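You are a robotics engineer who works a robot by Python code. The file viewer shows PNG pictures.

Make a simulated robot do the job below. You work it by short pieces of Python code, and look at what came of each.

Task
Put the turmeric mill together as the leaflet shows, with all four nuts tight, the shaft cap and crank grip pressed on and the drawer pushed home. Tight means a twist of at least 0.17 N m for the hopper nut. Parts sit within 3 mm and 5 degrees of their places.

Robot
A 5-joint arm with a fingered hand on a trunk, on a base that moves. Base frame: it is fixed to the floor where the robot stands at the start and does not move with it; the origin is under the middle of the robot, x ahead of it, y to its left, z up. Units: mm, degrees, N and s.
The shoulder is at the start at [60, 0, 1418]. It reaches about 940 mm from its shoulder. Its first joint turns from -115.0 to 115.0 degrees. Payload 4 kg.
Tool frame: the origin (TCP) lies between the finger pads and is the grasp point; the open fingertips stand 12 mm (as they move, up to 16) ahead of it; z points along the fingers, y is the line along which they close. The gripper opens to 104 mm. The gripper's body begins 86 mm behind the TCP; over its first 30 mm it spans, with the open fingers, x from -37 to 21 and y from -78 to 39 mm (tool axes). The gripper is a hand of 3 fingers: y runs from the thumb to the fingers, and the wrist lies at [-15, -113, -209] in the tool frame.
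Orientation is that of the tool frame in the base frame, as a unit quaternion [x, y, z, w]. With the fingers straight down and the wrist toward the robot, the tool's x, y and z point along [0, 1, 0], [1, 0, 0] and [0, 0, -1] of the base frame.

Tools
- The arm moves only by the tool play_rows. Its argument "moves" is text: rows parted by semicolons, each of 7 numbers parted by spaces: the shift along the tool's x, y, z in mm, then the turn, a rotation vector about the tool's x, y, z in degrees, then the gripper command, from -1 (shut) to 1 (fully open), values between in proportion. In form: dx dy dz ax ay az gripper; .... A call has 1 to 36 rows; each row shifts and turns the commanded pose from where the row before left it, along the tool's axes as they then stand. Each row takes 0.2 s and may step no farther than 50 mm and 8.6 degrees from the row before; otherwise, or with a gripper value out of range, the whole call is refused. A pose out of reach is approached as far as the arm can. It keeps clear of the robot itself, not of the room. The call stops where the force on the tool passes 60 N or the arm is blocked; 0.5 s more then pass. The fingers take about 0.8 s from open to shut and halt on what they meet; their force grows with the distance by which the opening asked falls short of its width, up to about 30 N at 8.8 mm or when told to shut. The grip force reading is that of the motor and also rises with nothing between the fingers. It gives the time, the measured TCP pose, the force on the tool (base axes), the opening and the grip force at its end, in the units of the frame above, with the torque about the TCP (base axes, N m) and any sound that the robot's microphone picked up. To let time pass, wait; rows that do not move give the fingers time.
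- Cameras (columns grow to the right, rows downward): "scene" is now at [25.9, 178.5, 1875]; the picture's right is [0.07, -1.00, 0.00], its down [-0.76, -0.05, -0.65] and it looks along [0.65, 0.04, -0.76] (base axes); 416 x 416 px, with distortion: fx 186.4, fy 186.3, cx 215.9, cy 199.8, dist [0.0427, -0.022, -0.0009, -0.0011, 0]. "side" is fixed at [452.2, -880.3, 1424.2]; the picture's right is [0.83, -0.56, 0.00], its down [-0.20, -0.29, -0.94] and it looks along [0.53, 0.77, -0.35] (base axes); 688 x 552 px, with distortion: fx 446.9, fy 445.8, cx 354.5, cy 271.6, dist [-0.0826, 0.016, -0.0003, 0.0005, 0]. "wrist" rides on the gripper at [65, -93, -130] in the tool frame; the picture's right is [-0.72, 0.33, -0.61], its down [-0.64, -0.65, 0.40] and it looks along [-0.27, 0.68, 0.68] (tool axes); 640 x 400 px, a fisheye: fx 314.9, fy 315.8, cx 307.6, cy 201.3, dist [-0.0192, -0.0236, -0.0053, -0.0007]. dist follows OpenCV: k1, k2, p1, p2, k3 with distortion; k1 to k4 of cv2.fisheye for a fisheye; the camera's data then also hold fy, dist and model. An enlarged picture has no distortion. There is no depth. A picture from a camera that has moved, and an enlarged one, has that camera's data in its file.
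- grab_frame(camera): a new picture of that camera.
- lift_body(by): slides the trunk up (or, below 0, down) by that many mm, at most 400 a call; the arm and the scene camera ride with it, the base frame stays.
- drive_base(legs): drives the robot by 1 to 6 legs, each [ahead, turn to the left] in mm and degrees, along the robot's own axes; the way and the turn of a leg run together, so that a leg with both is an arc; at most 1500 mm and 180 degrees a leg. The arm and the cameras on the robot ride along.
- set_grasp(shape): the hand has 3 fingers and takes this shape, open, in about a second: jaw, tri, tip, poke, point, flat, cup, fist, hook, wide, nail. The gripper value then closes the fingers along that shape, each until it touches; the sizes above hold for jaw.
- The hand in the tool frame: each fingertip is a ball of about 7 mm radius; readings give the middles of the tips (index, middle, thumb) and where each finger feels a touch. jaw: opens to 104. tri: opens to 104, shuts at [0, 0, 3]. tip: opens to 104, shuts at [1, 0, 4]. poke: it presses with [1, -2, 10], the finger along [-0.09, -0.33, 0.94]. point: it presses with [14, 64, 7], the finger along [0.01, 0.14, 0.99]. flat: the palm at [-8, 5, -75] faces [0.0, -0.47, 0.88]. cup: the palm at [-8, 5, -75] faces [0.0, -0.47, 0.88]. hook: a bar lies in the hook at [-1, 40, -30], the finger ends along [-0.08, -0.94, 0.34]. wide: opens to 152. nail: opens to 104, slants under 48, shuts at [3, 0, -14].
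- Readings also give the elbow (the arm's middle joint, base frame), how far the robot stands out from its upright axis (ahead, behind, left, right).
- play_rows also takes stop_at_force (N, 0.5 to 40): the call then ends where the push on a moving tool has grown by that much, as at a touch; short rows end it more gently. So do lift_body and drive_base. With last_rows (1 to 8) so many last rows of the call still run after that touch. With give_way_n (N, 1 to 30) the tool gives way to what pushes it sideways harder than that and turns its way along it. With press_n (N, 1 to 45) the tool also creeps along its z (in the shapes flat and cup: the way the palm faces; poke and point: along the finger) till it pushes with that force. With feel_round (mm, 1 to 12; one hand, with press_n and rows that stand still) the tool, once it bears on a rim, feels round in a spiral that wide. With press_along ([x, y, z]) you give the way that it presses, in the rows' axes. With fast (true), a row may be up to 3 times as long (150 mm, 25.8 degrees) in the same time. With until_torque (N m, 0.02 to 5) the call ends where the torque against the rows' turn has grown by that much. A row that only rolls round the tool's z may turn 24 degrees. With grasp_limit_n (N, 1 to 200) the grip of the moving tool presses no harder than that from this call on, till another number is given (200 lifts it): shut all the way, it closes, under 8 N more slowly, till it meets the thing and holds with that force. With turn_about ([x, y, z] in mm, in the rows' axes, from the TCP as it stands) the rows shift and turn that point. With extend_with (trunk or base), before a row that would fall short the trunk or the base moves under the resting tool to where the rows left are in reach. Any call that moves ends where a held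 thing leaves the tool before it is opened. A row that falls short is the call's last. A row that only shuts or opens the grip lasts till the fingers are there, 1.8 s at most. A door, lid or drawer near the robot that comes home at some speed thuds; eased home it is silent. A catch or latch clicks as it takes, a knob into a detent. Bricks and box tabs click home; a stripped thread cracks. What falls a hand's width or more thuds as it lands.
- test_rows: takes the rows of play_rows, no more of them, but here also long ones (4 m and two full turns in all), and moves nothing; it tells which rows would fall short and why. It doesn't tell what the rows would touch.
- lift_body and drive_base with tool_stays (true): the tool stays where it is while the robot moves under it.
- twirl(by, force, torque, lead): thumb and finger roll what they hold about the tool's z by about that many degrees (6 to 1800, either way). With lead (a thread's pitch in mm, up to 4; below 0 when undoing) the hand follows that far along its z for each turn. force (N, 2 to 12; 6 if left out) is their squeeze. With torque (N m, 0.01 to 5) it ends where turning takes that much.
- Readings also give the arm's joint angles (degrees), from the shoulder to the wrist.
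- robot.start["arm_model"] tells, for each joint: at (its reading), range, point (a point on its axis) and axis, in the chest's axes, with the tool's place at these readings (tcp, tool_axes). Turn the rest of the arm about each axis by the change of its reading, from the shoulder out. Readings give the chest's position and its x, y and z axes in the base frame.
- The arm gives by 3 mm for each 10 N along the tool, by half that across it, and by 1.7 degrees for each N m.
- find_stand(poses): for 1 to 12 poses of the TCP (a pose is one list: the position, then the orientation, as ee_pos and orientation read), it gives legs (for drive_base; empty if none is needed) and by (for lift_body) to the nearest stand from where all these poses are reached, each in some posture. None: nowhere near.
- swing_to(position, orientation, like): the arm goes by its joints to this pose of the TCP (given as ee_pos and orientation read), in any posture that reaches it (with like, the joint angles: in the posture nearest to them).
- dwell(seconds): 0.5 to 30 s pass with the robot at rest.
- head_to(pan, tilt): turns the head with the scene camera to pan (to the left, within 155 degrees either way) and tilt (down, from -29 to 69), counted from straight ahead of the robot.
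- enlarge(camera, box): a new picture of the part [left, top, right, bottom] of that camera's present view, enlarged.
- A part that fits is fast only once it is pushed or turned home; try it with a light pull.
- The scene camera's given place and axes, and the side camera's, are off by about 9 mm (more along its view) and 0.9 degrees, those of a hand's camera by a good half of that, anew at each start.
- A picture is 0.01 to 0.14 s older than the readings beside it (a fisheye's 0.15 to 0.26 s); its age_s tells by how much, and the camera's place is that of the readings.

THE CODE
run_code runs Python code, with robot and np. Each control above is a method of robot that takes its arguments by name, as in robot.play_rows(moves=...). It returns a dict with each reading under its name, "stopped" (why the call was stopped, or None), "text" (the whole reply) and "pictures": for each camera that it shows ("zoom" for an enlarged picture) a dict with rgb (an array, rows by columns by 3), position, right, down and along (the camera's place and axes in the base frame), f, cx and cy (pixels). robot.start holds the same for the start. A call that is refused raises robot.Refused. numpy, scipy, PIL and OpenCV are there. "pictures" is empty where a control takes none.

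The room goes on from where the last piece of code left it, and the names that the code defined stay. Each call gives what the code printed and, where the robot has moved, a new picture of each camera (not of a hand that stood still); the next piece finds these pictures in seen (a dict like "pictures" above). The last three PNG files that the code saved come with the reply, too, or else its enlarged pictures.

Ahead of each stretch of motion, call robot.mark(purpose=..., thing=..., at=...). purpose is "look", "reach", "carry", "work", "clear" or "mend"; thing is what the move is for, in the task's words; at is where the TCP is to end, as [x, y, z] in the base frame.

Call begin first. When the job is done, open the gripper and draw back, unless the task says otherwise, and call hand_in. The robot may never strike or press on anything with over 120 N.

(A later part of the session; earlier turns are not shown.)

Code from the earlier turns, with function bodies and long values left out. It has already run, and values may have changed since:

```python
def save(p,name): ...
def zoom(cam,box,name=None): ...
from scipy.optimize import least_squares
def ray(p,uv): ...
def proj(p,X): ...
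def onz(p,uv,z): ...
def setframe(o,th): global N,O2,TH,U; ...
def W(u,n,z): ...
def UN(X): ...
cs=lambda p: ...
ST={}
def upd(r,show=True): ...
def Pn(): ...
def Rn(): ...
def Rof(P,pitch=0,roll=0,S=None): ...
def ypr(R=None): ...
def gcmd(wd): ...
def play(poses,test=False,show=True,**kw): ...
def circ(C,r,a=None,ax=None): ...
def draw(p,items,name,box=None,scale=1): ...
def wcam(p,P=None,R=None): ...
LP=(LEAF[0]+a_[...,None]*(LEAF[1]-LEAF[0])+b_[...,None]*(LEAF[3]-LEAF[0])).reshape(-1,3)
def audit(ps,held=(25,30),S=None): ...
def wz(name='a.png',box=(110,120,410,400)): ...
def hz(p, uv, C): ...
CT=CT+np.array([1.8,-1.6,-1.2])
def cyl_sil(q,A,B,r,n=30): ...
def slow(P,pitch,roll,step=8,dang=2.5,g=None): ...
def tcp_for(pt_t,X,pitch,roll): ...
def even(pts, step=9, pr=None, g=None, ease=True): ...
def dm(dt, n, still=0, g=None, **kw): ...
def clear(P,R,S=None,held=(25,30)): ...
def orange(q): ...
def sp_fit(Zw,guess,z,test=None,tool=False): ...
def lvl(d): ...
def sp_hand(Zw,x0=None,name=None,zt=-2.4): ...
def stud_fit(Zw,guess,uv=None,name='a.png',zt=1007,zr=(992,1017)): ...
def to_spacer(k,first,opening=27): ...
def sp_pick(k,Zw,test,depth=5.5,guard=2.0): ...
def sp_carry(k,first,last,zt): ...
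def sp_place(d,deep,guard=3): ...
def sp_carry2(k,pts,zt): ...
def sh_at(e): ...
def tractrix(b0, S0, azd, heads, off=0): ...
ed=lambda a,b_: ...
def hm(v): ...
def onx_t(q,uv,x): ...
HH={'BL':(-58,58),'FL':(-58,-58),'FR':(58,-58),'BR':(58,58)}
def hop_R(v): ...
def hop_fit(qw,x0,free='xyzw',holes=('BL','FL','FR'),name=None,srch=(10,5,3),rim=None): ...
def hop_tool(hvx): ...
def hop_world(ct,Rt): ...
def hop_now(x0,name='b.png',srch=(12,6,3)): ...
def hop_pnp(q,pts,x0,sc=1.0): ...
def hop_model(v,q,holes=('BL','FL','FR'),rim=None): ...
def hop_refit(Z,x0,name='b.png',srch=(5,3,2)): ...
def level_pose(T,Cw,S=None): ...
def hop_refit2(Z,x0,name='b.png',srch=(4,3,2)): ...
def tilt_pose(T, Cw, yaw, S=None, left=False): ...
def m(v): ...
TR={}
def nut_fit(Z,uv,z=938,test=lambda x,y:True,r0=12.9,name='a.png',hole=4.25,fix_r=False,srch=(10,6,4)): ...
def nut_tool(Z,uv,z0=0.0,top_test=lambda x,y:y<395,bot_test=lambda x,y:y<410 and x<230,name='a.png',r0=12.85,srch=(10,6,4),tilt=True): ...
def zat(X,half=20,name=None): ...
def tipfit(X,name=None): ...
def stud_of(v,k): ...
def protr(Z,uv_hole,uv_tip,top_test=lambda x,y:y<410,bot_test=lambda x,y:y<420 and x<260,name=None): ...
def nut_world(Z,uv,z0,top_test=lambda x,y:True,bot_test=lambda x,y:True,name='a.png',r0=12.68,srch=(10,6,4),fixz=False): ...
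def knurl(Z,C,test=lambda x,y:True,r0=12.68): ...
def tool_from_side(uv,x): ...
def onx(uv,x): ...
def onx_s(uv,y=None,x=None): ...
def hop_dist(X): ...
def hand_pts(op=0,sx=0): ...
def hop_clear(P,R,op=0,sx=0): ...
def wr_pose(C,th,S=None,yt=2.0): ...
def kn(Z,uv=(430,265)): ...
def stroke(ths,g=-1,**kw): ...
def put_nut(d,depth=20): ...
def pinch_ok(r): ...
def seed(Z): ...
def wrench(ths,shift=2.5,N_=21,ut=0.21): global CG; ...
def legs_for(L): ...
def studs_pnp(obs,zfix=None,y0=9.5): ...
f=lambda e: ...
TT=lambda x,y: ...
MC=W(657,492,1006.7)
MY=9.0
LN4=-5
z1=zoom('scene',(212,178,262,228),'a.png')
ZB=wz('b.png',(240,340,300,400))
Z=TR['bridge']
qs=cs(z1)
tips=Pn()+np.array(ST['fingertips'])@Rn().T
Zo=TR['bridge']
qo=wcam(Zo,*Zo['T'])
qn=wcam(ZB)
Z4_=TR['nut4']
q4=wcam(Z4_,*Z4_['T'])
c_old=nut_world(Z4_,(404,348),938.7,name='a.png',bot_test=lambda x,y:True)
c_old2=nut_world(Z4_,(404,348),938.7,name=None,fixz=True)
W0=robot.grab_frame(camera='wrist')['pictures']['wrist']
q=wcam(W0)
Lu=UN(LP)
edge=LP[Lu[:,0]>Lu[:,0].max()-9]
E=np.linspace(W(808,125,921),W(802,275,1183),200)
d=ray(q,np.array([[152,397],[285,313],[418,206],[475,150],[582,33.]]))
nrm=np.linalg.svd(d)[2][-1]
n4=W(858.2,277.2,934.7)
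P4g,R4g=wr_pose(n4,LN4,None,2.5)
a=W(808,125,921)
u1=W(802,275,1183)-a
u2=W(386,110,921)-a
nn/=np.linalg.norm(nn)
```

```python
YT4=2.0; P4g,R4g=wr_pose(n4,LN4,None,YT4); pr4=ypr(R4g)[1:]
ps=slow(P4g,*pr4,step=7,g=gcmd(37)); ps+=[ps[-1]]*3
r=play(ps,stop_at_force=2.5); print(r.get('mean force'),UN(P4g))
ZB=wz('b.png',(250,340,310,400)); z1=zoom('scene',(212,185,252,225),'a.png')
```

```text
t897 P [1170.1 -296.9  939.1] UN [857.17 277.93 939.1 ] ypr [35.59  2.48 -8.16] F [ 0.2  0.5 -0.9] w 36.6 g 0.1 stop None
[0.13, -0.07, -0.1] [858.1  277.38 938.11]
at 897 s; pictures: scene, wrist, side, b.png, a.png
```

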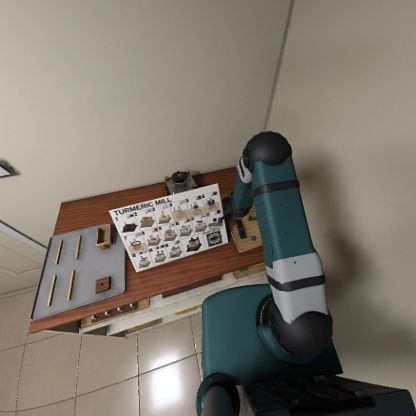

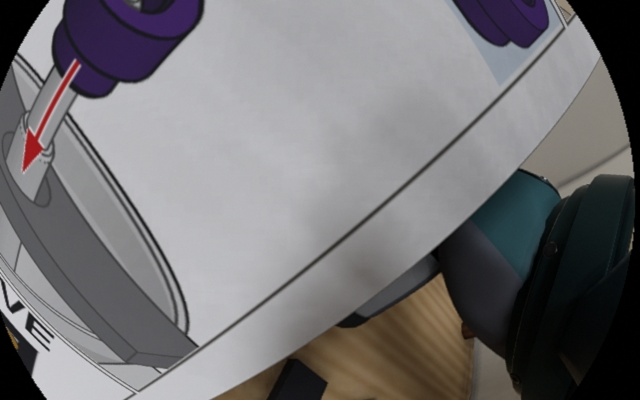

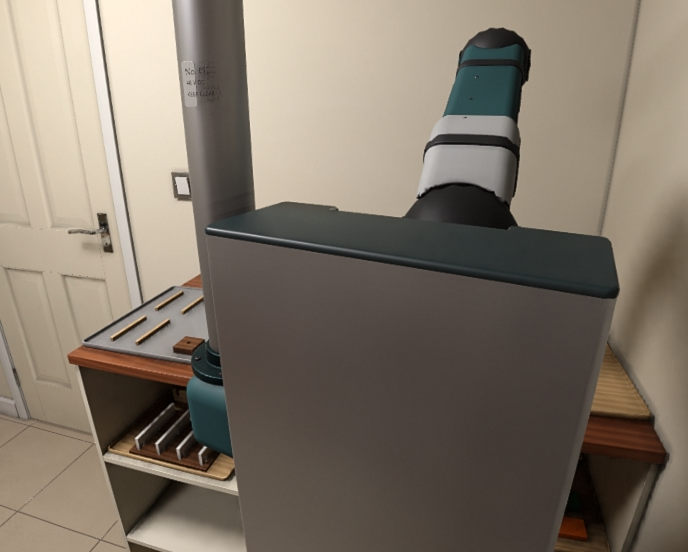

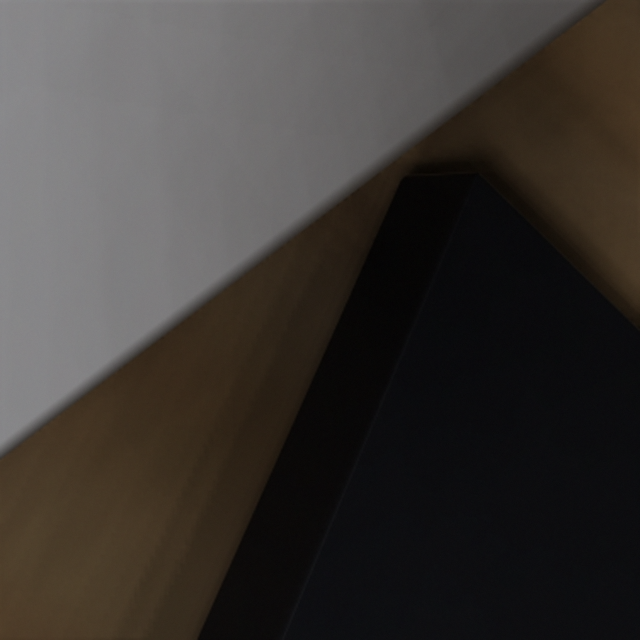

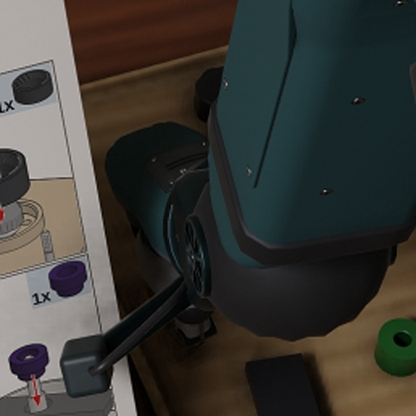

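```python
ZB2=wz('b.png',(280,345,335,400)); qn=wcam(ZB2)
print(proj(qn,onz(wcam(ZB),np.array([476,175.]),936.5)))
```

```text
[233.18 156.44]
at 897 s; pictures: b.png
```

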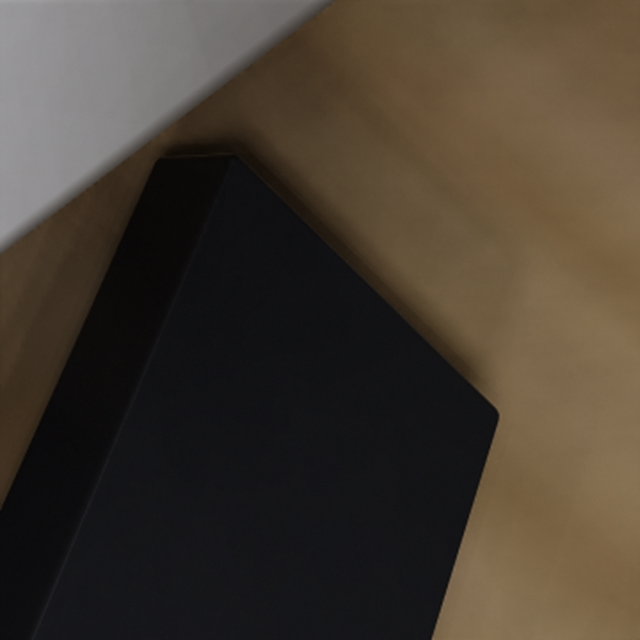

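```python
A=onz(qo,np.array([[277,47.5],[341,56.5]]),936.5); w0=np.linalg.norm(A[0]-A[1])
for z in (935,936.5,938,939.5):
    B=onz(qn,np.array([[233,156.],[499,414.]]),z); e=(B-A).mean(0); X=c_old*.5+c_old2*.5+e; print(z,'w %.2f (%.2f)'%(np.linalg.norm(B[0]-B[1]),w0),UN(X),(Rn().T@(X-[0,0,3.8]-Pn())).round(2))
```

```text
935 w 28.42 (27.85) [859.17 278.31 936.86] [-1.45  0.12  6.2 ]
936.5 w 28.10 (27.85) [857.82 277.69 938.36] [-0.23 -0.42  4.57]
938 w 27.77 (27.85) [856.48 277.07 939.86] [ 0.98 -0.96  2.93]
939.5 w 27.44 (27.85) [855.13 276.44 941.36] [ 2.2  -1.5   1.29]
at 897 s; pictures: none, as the robot has not moved
```

```python
r=upd(robot.play_rows(moves='0 -0.3 0.3 0 0 0 %.3f; 0 0 0 0 0 0 -1'%ST['g'],grasp_limit_n=5.5)); ST['g']=-1; print(r['fingertips'],r.get('touch'))
sp={k:stud_of(np.r_[MC[:2],1022.6,MY],k) for k in HH}
robot.mark(purpose='carry',thing='brass nut',at=[float(a) for a in sp['FL']])
if pinch_ok(r) and abs(r['touch'][0][0]+r['touch'][2][0])<7:
    P0=Pn()
    ps=even([P0+[0,0,18],P0+[0,0,40]+U*14-N*3,W(925,280,1000)],step=11,pr=[pr4]*3)
    if audit(ps,(15,15)):
        r=play(ps); print(r['fingertips'],r.get('touch'))
        ZN4=wz('a.png',(255,220,335,300))
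```

```text
t898 P [1170.1 -297.4  938.7] UN [857.55 277.6  938.7 ] ypr [35.59  2.48 -8.16] F [ 0.5  0.  -0.5] w 20.9 g 5.6 stop None
[[0.2, 15.2, 4.2], [-8.9, -2.0, -49.4], [0.4, -19.8, 3.1]] [[-0.3, 10.1, 3.9], None, [1.9, -15.0, 3.0]]
rows 12 leaflet gap 11 cam at [857.55 277.6  942.26] D 403..417 wall 254
t901 P [1216.5 -346.8  999.8] UN [925.28 280.14 999.8 ] ypr [28.22  2.16 -7.66] F [ 1.  -0.9 -0.6] w 20.9 g 5.8 stop None
[[0.2, 15.2, 4.2], [-9.7, -3.2, -57.3], [0.4, -19.8, 3.1]] [[-0.4, 10.8, 4.2], None, [1.3, -13.6, 3.1]]
at 901 s; pictures: scene, wrist, side, a.png
```

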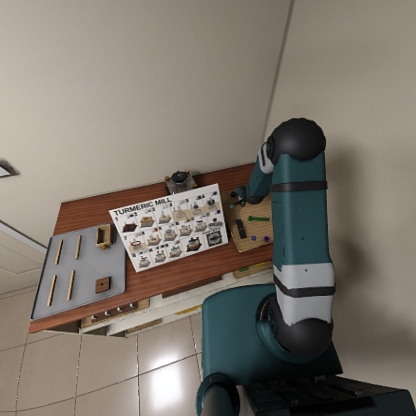

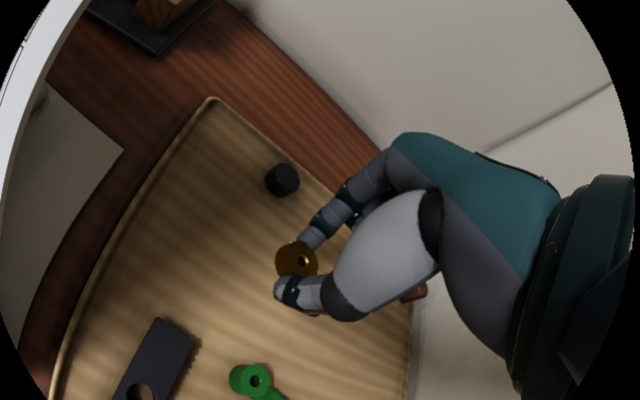

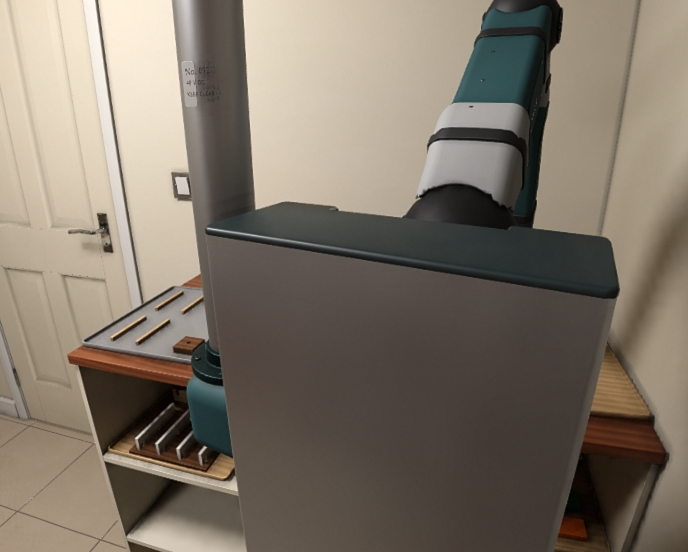

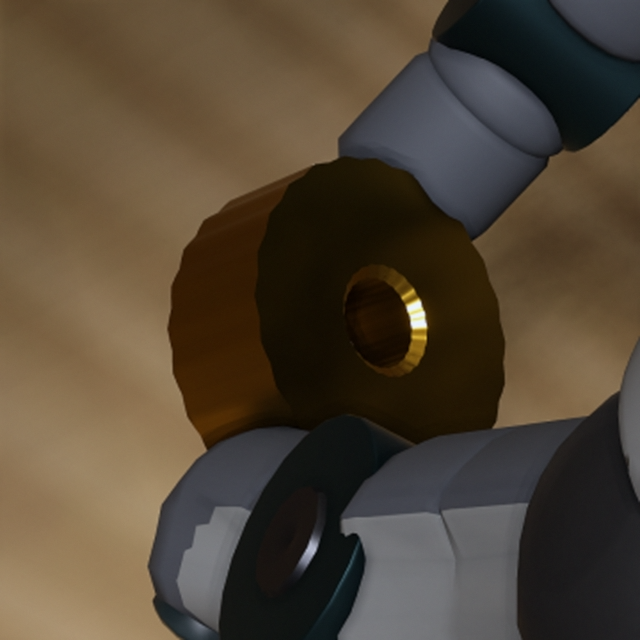

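```python
s_=np.array([386,320.]); nt=nut_tool(ZN4,s_,r0=12.68,name='b.png',top_test=lambda x,y:y<410 and not(380<x<490 and y<240),bot_test=lambda x,y:y<430 and x<240)
def level_pr(ax_t,X):
    f=lambda w:(Rof(X,w[0],w[1])@ax_t)[:2]*100
    return least_squares(f,[0,0]).x
prF=level_pr(nt[1],sp['FL']); nb=nt[0]+nt[1]*13.5; print(prF)
Pt=tcp_for(nb,np.r_[sp['FL'][:2],1040],*prF); Pe=Pt-[0,0,33]; print(UN(Pt),clear(Pe,Rof(Pe,*prF),None,(0,0)),hop_clear(Pe,Rof(Pe,*prF),3,8))
ps=even([W(940,340,1030),W(875,432,1082),W(760,428,1095),W(660,416,1092),np.r_[Pt[:2],1076]+U*3-N*2,Pt],step=20,pr=[prF]*6); ps+=[ps[-1]]*min(4,36-len(ps))
print(min(hop_clear(p[0],p[1],0)[0] for p in ps)); ok=audit(ps,(15,15))
```

```text
top [ 0.51 -1.54 -1.22] tilt [1.6 5.5] bottom [ 1.8  -1.92 12.21] 0.86 122
[ 1.93 -8.76]
[ 608.72  427.33 1052.38] (18.6, 'wrist') (8.4, 'middle')
19.9
rows 31 leaflet gap 8 cam at [ 910.53  392.51 1062.75] D 417..573 wall 94
at 901 s; pictures: b.png
```

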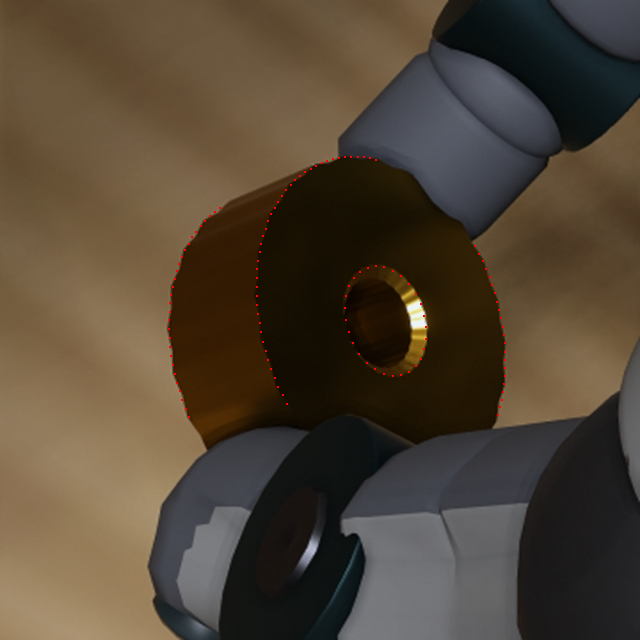

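```python
ps=even([W(955,335,1038),W(900,430,1095),W(770,432,1100),W(660,417,1094),np.r_[Pt[:2],1076]+U*3-N*2,Pt],step=20,pr=[prF]*6); ps+=[ps[-1]]*min(4,36-len(ps))
if audit(ps,(15,15)) and min(clear(p[0],p[1],None,(15,15))[0] for p in ps)>15:
    r=play(ps); print(r['fingertips'],r.get('touch'))
    W0=robot.grab_frame(camera='wrist')['pictures']['wrist']
    ZN5=wz(None,(255,220,335,300)); NT=dict(r0=12.68,top_test=lambda x,y:y<410 and not(380<x<490 and y<240),bot_test=lambda x,y:y<430 and x<240)
    nt=nut_tool(ZN5,s_,name=None,**NT)
    ZA=wz('a.png',(240,255,285,300))
    print({k:proj(wcam(W0),sp[k]).round() for k in sp}); ZB=zat(sp['BL'],20,'b.png')
```

```text
rows 33 leaflet gap 11 cam at [ 608.94  427.18 1059.11] D 417..573 wall 93
at 901 s; pictures: none, as the robot has not moved
```

```python
r=play(ps); print(r['fingertips'],r.get('touch'))
W0=robot.grab_frame(camera='wrist')['pictures']['wrist']
ZN5=wz(None,(255,220,335,300)); NT=dict(r0=12.68,top_test=lambda x,y:y<410 and not(380<x<490 and y<240),bot_test=lambda x,y:y<430 and x<240)
nt=nut_tool(ZN5,s_,name=None,**NT)
ZA=wz('a.png',(240,255,285,300))
print({k:proj(wcam(W0),sp[k]).round() for k in sp}); ZB=zat(sp['BL'],20,'b.png')
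```

```text
t908 P [1118.9  -13.  1053. ] UN [ 609.47  425.79 1053.  ] ypr [57.82  2.13 -9.27] F [ 0.1 -0.2 -1.2] w 20.9 g 5.8 stop None
[[-0.3, 15.6, 3.7], [-8.0, -2.0, -58.4], [-0.2, -18.6, 3.1]] [[0.2, 11.5, 4.1], None, [2.5, -14.5, 3.1]]
top [ 0.66 -1.16 -1.12] tilt [1.8 5.4] bottom [ 1.94 -1.59 12.31] 0.81 121
{'BL': array([339., 194.]), 'FL': array([270., 271.]), 'FR': array([358., 380.]), 'BR': array([398., 288.])}
at 908 s; pictures: scene, wrist, side, a.png, b.png
```

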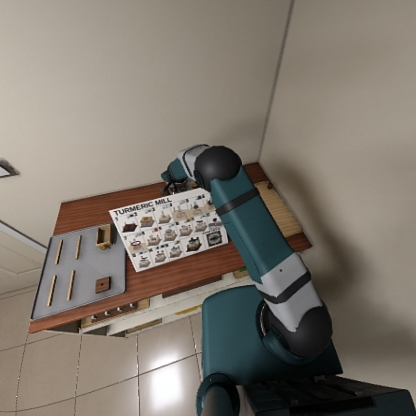

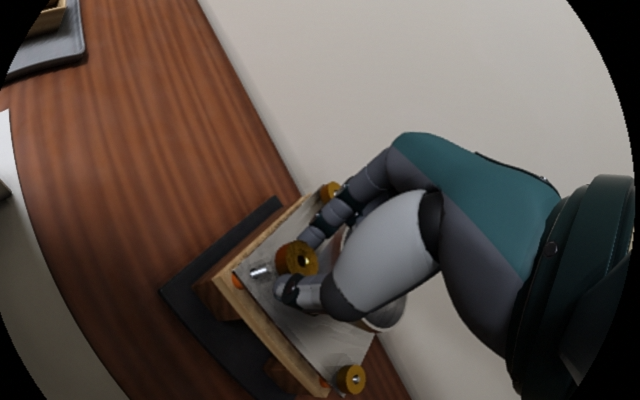

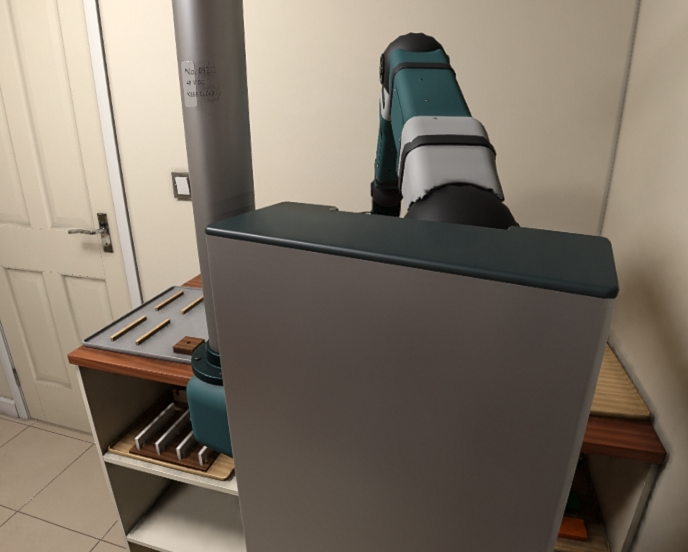

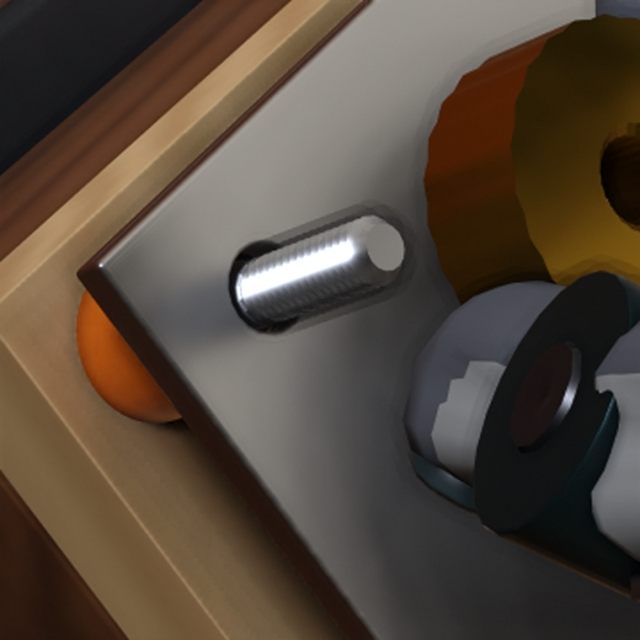

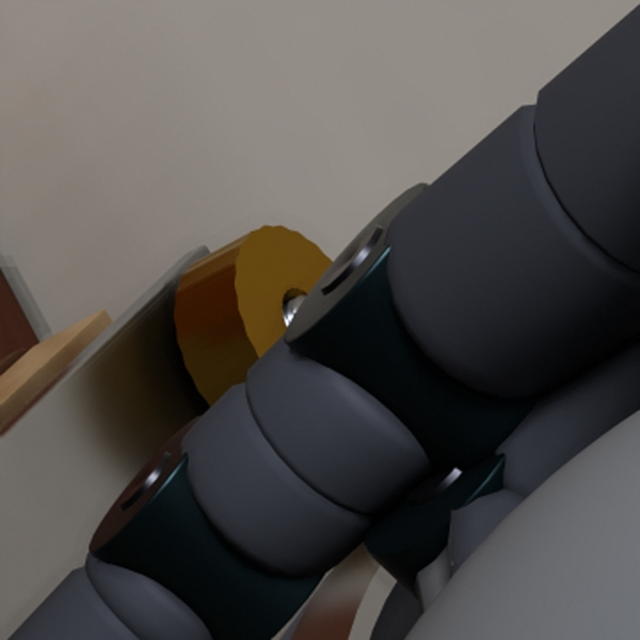

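```python
oFR=tipfit(sp['FR'],'c.png')
sp2,m2=studs_pnp([('FL',ZA,(386,246)),('FR',*oFR)])
nbw=Pn()+Rn()@(nt[0]+nt[1]*13.5); d=lvl(sp2['FL']-nbw); print(d)
if abs(m2[2]-1022.6)<3 and np.hypot(d[0],d[1])<6:
    r=dm((d[0],d[1],d[2]-2),4,still=4)
    W0=robot.grab_frame(camera='wrist')['pictures']['wrist']
    ZA=wz('a.png',(250,225,330,305)); oFR2=tipfit(sp2['FR'],'b.png')
    nt=nut_tool(wz(None,(255,220,335,300)),s_,name=None,**NT)
    nbw=Pn()+Rn()@(nt[0]+nt[1]*13.5); X=sp2['FL']; q=wcam(ZA)
    e=onz(wcam(oFR2[0]),oFR2[1],sp2['FR'][2])-sp2['FR']; print('FR shift',lvl(e),'stud from nut',lvl(X+e-nbw))
    draw(q,[np.vstack(cyl_sil(q,X+e-[0,0,16],X+e-[0,0,5],3,20)),circ(X+e-[0,0,17.2],3),circ(np.r_[nbw[:2],X[2]-17.2],3)],'a.png')
```

```text
mill [ 655.93  491.51 1023.56] 9.0 [ 0.    0.   -0.   -0.   -0.03]
[ 1.18  1.34 16.95]
t910 P [1116.8  -11.2 1037.3] UN [ 606.73  425.38 1037.3 ] ypr [58.12  2.2  -9.04] F [ 0.   0.7 -0.3] w 20.9 g 5.7 stop None
tips [[-0.3, 15.6, 3.7], [-8.0, -2.0, -58.4], [-0.2, -18.6, 3.1]] touch [[-0.4, 11.4, 3.9], None, [1.5, -13.7, 2.3]] None
top [ 0.67 -1.15 -1.13] tilt [1.9 5.4] bottom [ 1.95 -1.59 12.3 ] 0.83 122
FR shift [ 1.59 -0.84 -0.  ] stud from nut [ 0.08 -0.27  1.25]
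at 910 s; pictures: scene, wrist, side, c.png, b.png, a.png
```

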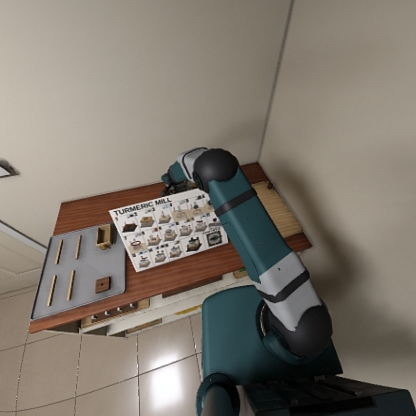

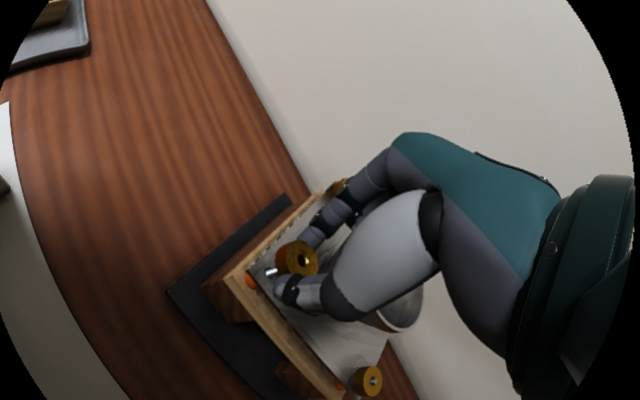

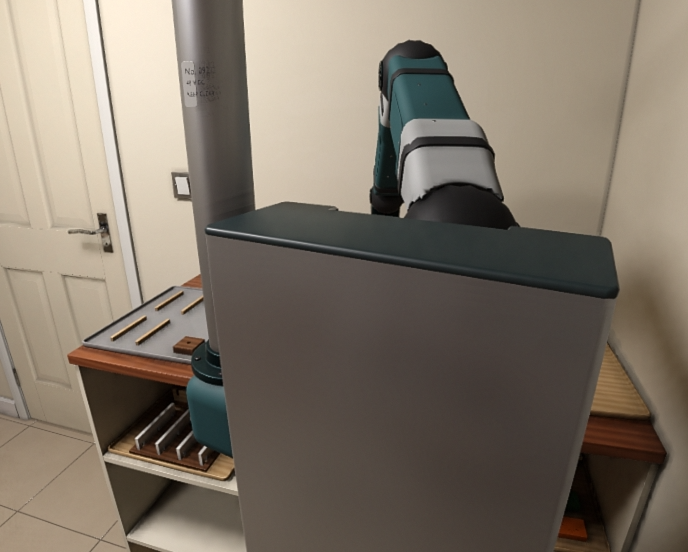

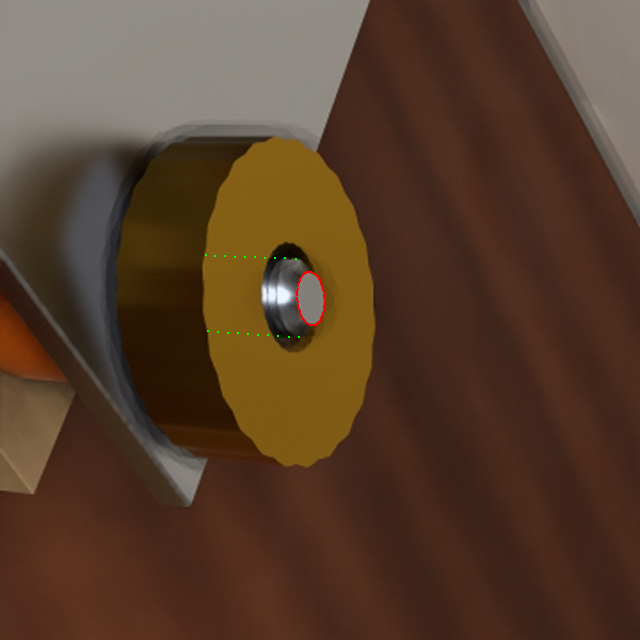

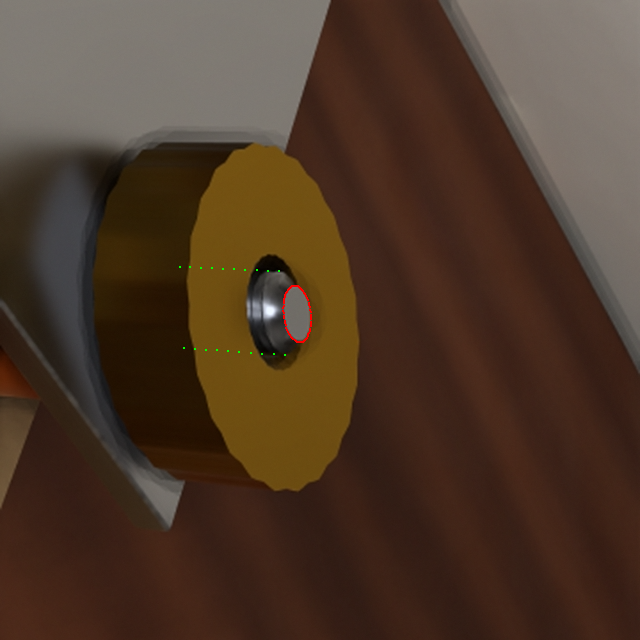

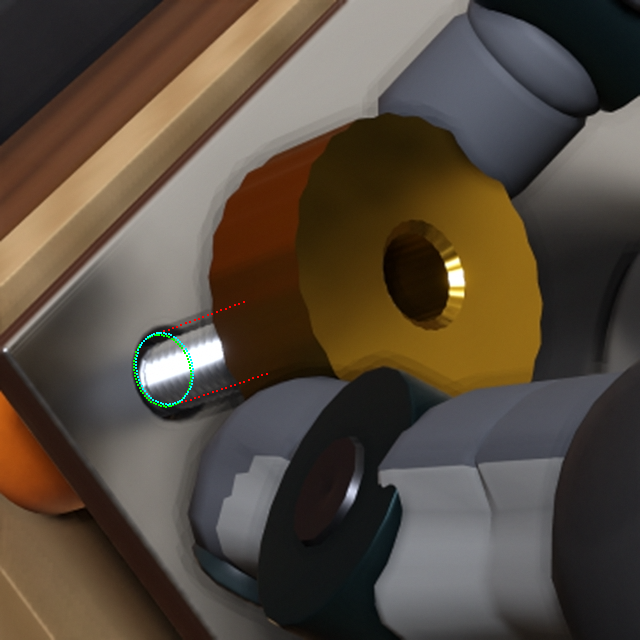

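```python
r=put_nut((0,0),18.5)
ZA=wz('a.png',(250,225,330,305)); print(clear(Pn(),Rn(),None,(0,0)),hop_clear(Pn(),Rn(),3,8))
```

```text
t913 P [1118.5  -11.2 1025.6] UN [ 607.85  426.67 1025.6 ] ypr [57.93  1.95 -8.98] F [ 1.1  0.3 -0.8] w 21.6 g 5.6 stop stopped in row 12: the force on the tool changed by as much as was asked; the commanded pose now lies on the row's line, as far along as the tool got
[[-0.3, 15.6, 3.7], [-8.0, -2.0, -58.4], [0.0, -20.1, 2.0]] [[-1.1, 10.7, 4.0], None, [1.4, -12.1, 3.1]] None
(21.2, 'cam') (11.4, 'middle')
at 913 s; pictures: scene, wrist, side, a.png
```

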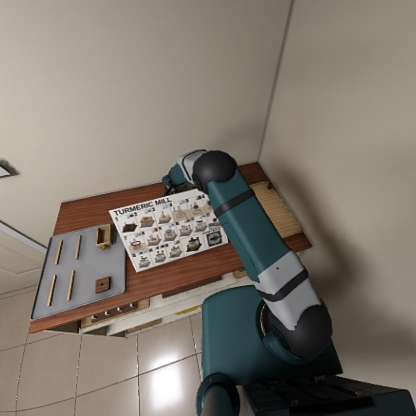

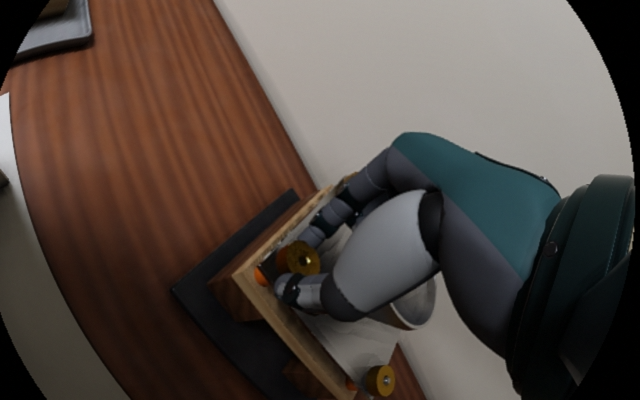

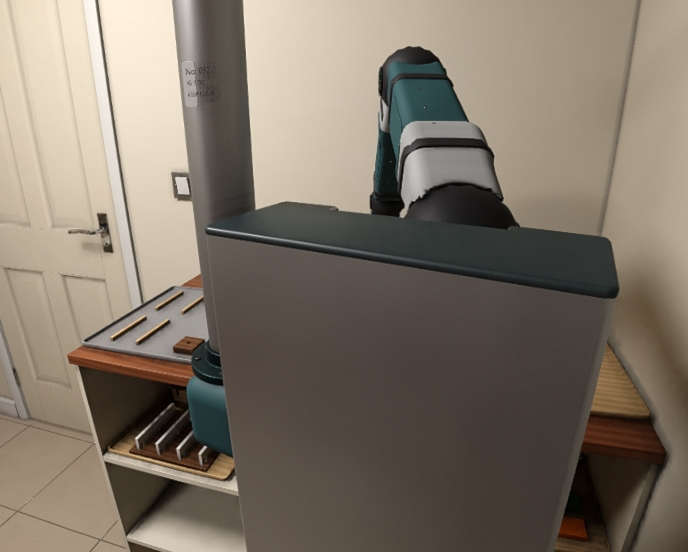

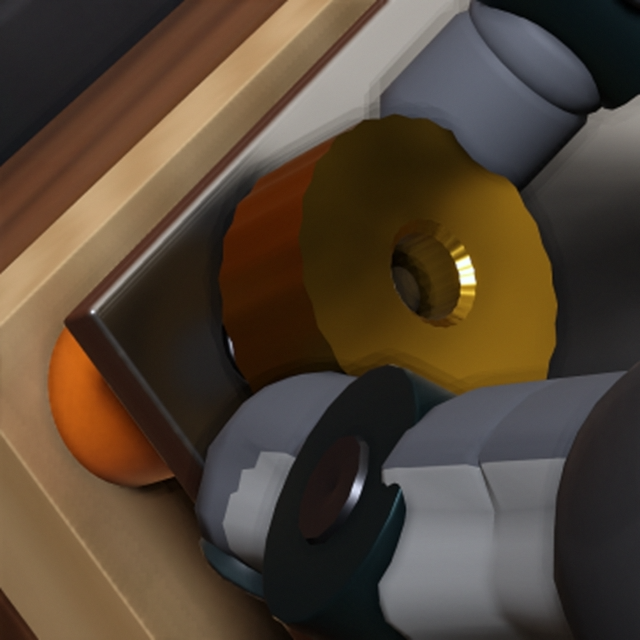

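```python
r=dm((-0.8,0,5.5),6,still=1,stop_at_force=2.5)
ZA=wz('a.png',(250,225,330,305))
```

```text
t914 P [1118.1  -10.  1021.7] UN [ 606.68  427.15 1021.7 ] ypr [58.12  2.2  -9.04] F [0.8 1.2 0.3] w 20.1 g 5.4 stop stopped in row 6: the force on the tool changed by as much as was asked; the commanded pose now lies on the row's line, as far along as the tool got
tips [[-0.3, 15.6, 3.7], [-8.0, -2.0, -58.4], [0.2, -18.1, 3.2]] touch [[-0.8, 12.1, 4.0], None, [0.7, -12.9, 3.1]] None
at 914 s; pictures: scene, wrist, side, a.png
```

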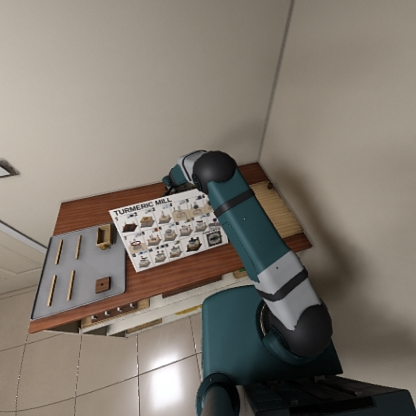

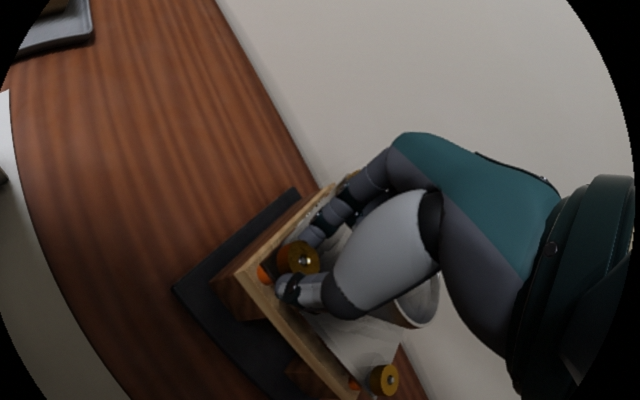

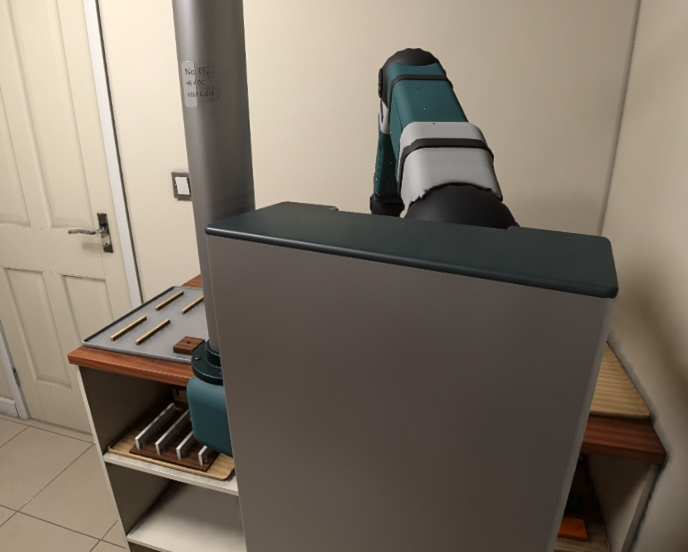

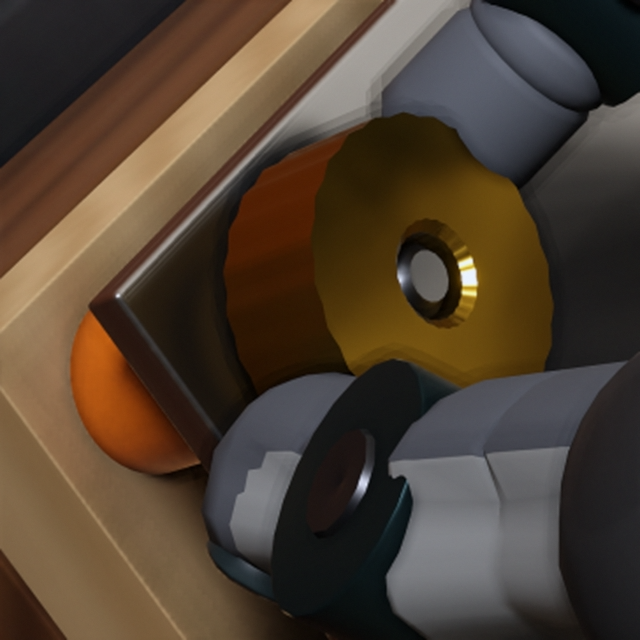

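```python
robot.mark(purpose='work',thing='brass nut',at=[float(a) for a in Pn()-[0,0,3]])
r=upd(robot.twirl(by=1100,force=8,lead=1.0)); print(r['text'][-120:],r['fingertips'],r.get('heard'),r['torque'])
ZA=wz('a.png',(250,225,330,305))
```

```text
t960 P [1117.8  -12.2 1020.4] UN [ 608.14  425.48 1020.4 ] ypr [58.12  2.2  -9.04] F [-0.6  0.4  1. ] w 30.4 g 0.1 stop it turns too hard, or the strokes slip, at about 0.14 N m
 tilt: [-5.0, 51.9]
fingers rolled: 971.0
strokes: 23
stopped: it turns too hard, or the strokes slip, at about 0.14 N m [[0.6, 21.0, 4.3], [-8.2, -2.2, -50.0], [1.2, -23.3, 3.1]] None [0.0, 0.04, 0.03]
at 960 s; pictures: scene, wrist, side, a.png
```

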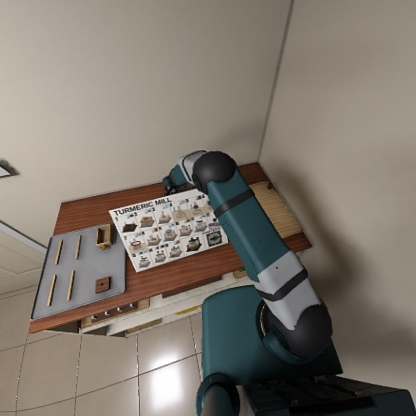

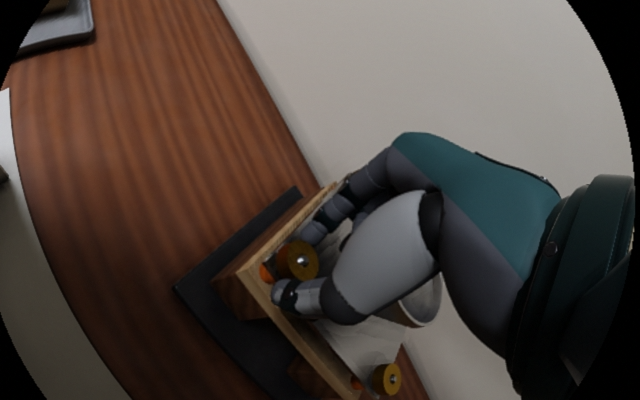

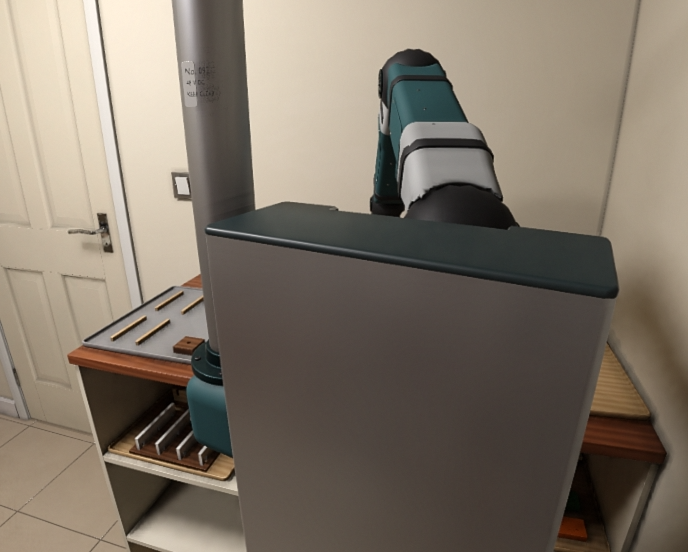

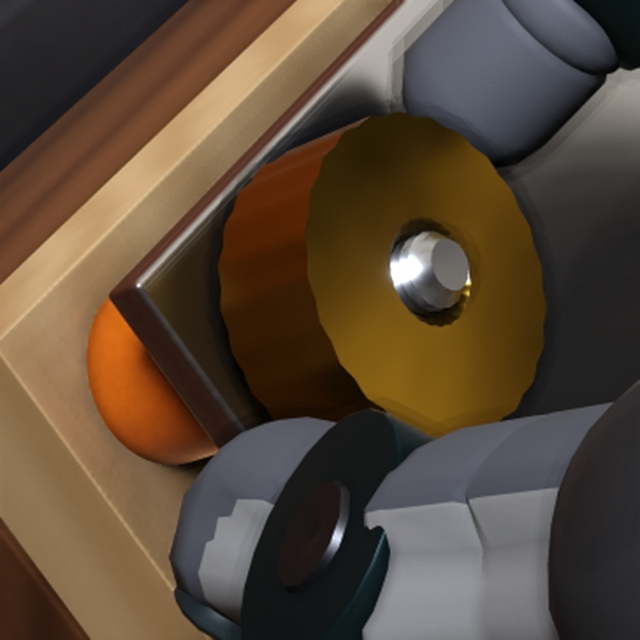

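```python
TT=lambda x,y:y<405 and not(400<x<530 and y<175)
c=kn(ZA,(431,271)); print('tip',hz(wcam(ZA),np.array([450,266.]),c))
MC=np.r_[m2[:2]*.5+MC[:2]*.5,1006.7]
GP=np.array([-0.3,-0.2,3.3]); CG=c-[0,0,3.8]
for yt in (0,-1,-2):
    print(yt,[(t,hop_clear(*wr_pose(CG,t,yt=yt),0)[0],clear(*wr_pose(CG,t,yt=yt),None,(0,0))) for t in (-20,-18,-16,0,2,3)])
```

```text
nut top [ 608.44  426.79 1019.5 ] 0.75 106 tool [-0.71  1.04  1.01]
knurl (24, np.float64(0.06)) phase 4.4
tip (np.float64(1021.7), -0.2)
0 [(-20, 27.1, (6.0, 'wrist')), (-18, 24.8, (9.7, 'wrist')), (-16, 22.4, (13.1, 'wrist')), (0, 1.9, (24.7, 'wrist')), (2, -0.3, (23.9, 'wrist')), (3, -1.4, (23.3, 'wrist'))]
-1 [(-20, 27.3, (9.4, 'wrist')), (-18, 25.1, (13.3, 'wrist')), (-16, 22.7, (16.7, 'wrist')), (0, 1.7, (28.7, 'wrist')), (2, -0.7, (27.9, 'wrist')), (3, -1.8, (27.3, 'wrist'))]
-2 [(-20, 27.5, (12.7, 'wrist')), (-18, 25.3, (16.7, 'wrist')), (-16, 22.9, (19.0, 'cam')), (0, 1.4, (32.6, 'wrist')), (2, -1.0, (31.9, 'wrist')), (3, -2.1, (31.2, 'wrist'))]
at 960 s; pictures: none, as the robot has not moved
```

```python
YT=-1.0
ps=[(*wr_pose(CG,t,yt=y_),gcmd(33)) for t,y_ in ((-6,1),(-8.5,0),(-12,-1),(-15.5,-1),(-18,-1),(-19,-1),(-19,-1),(-19,-1),(-19,-1))]
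r=play(ps,stop_at_force=3); print(r['fingertips'],r.get('mean force'),clear(Pn(),Rn(),None,(0,0)))
TT=lambda x,y:y<410 and not(400<x<530 and y<165)
ZA=wz('a.png',(250,225,330,305)); s_=seed(ZA); print(s_); c=kn(ZA,s_); t=Rn().T@(c-[0,0,3.8]-Pn()); print(t.round(2))
```

```text
t962 P [1119.   -11.4 1019.1] UN [ 608.33  426.91 1019.1 ] ypr [ 58.71   0.58 -17.49] F [ 0.4  0.1 -0.4] w 34.9 g 0.1 stop stopped in row 5: the force on the tool changed by as much as was asked; the commanded pose now lies on the row's line, as far along as the tool got
[[-0.2, 24.1, 3.5], [-7.6, -3.3, -46.5], [0.6, -24.8, 3.1]] None (22.4, 'cam')
[437.63 283.42]
nut top [ 609.41  426.6  1019.96] 0.78 99 tool [-0.9  -0.84 -0.7 ]
knurl (24, np.float64(0.058)) phase 4.6
[-0.2  -0.8   3.04]
at 962 s; pictures: scene, wrist, side, a.png
```

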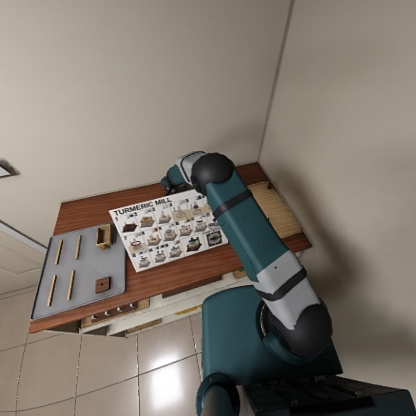

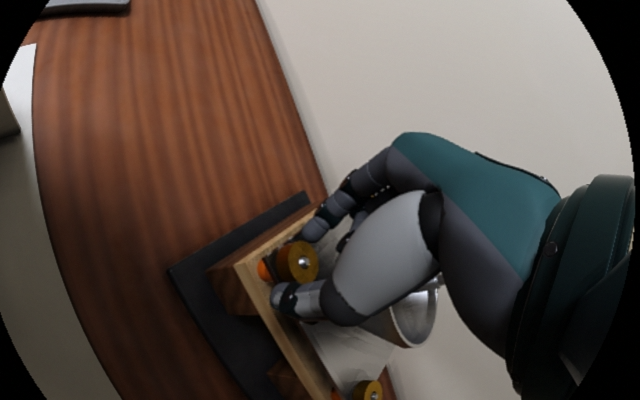

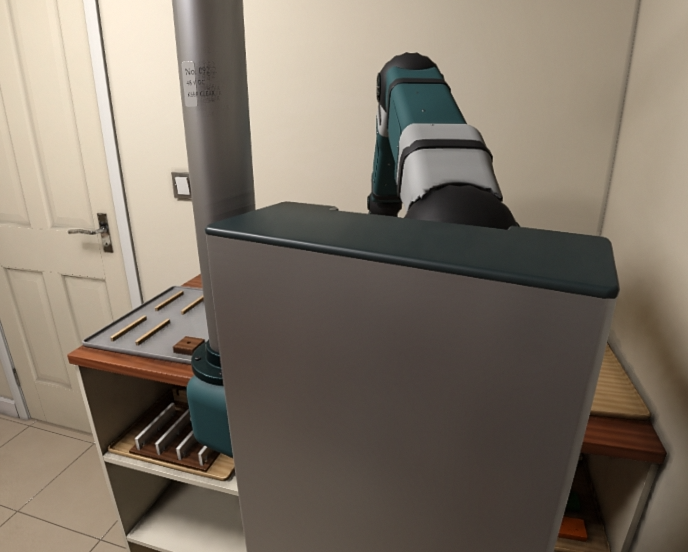

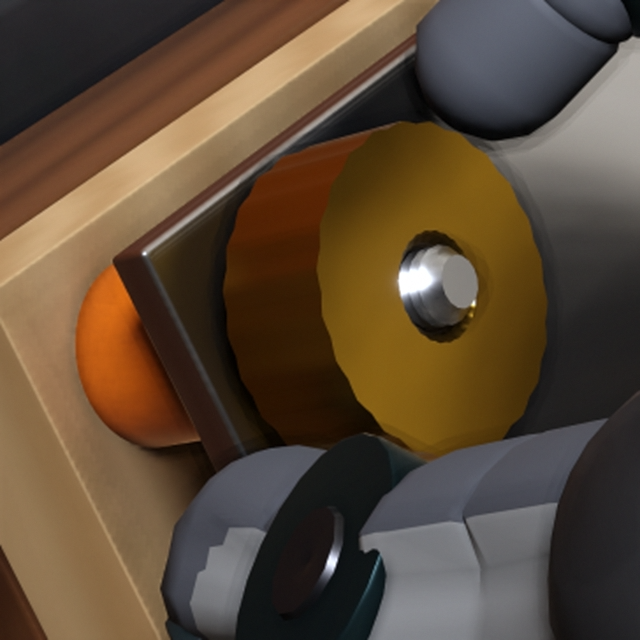

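```python
CG=c-[0,0,3.8]+np.array([0,0,0.7]); YT=0.0
ps=[(*wr_pose(CG+[0,0,h],t,yt=0),gcmd(33)) for t,h in ((-11,.6),(-12.5,.8),(-14,.8),(-15.5,.7),(-17,.5),(-18,0),(-18,0),(-18,0),(-18,0))]
r=play(ps,stop_at_force=3); print(r['fingertips'],r.get('mean force'),clear(Pn(),Rn(),None,(0,0)))
ZA=wz('a.png',(250,225,330,305)); s_=seed(ZA); print(s_); c=kn(ZA,s_); t=Rn().T@(c-[0,0,3.8]-Pn()); print(t.round(2))
z1=zoom('scene',(150,140,230,220),'b.png')
```

```text
t964 P [1117.6   -9.9 1019.7] UN [ 606.28  426.84 1019.7 ] ypr [ 58.99   3.57 -28.37] F [0.  1.1 0.5] w 34.9 g 0.0 stop None
[[-0.2, 24.1, 3.5], [-7.6, -3.3, -46.5], [0.6, -24.8, 3.1]] [-0.19, 0.05, -0.06] (10.9, 'wrist')
[431.63 280.42]
nut top [ 606.96  427.37 1019.75] 0.66 107 tool [-0.84 -0.04  0.22]
knurl (24, np.float64(0.061)) phase 4.4
[ 0.34 -0.04  3.83]
at 964 s; pictures: scene, wrist, side, a.png, b.png
```

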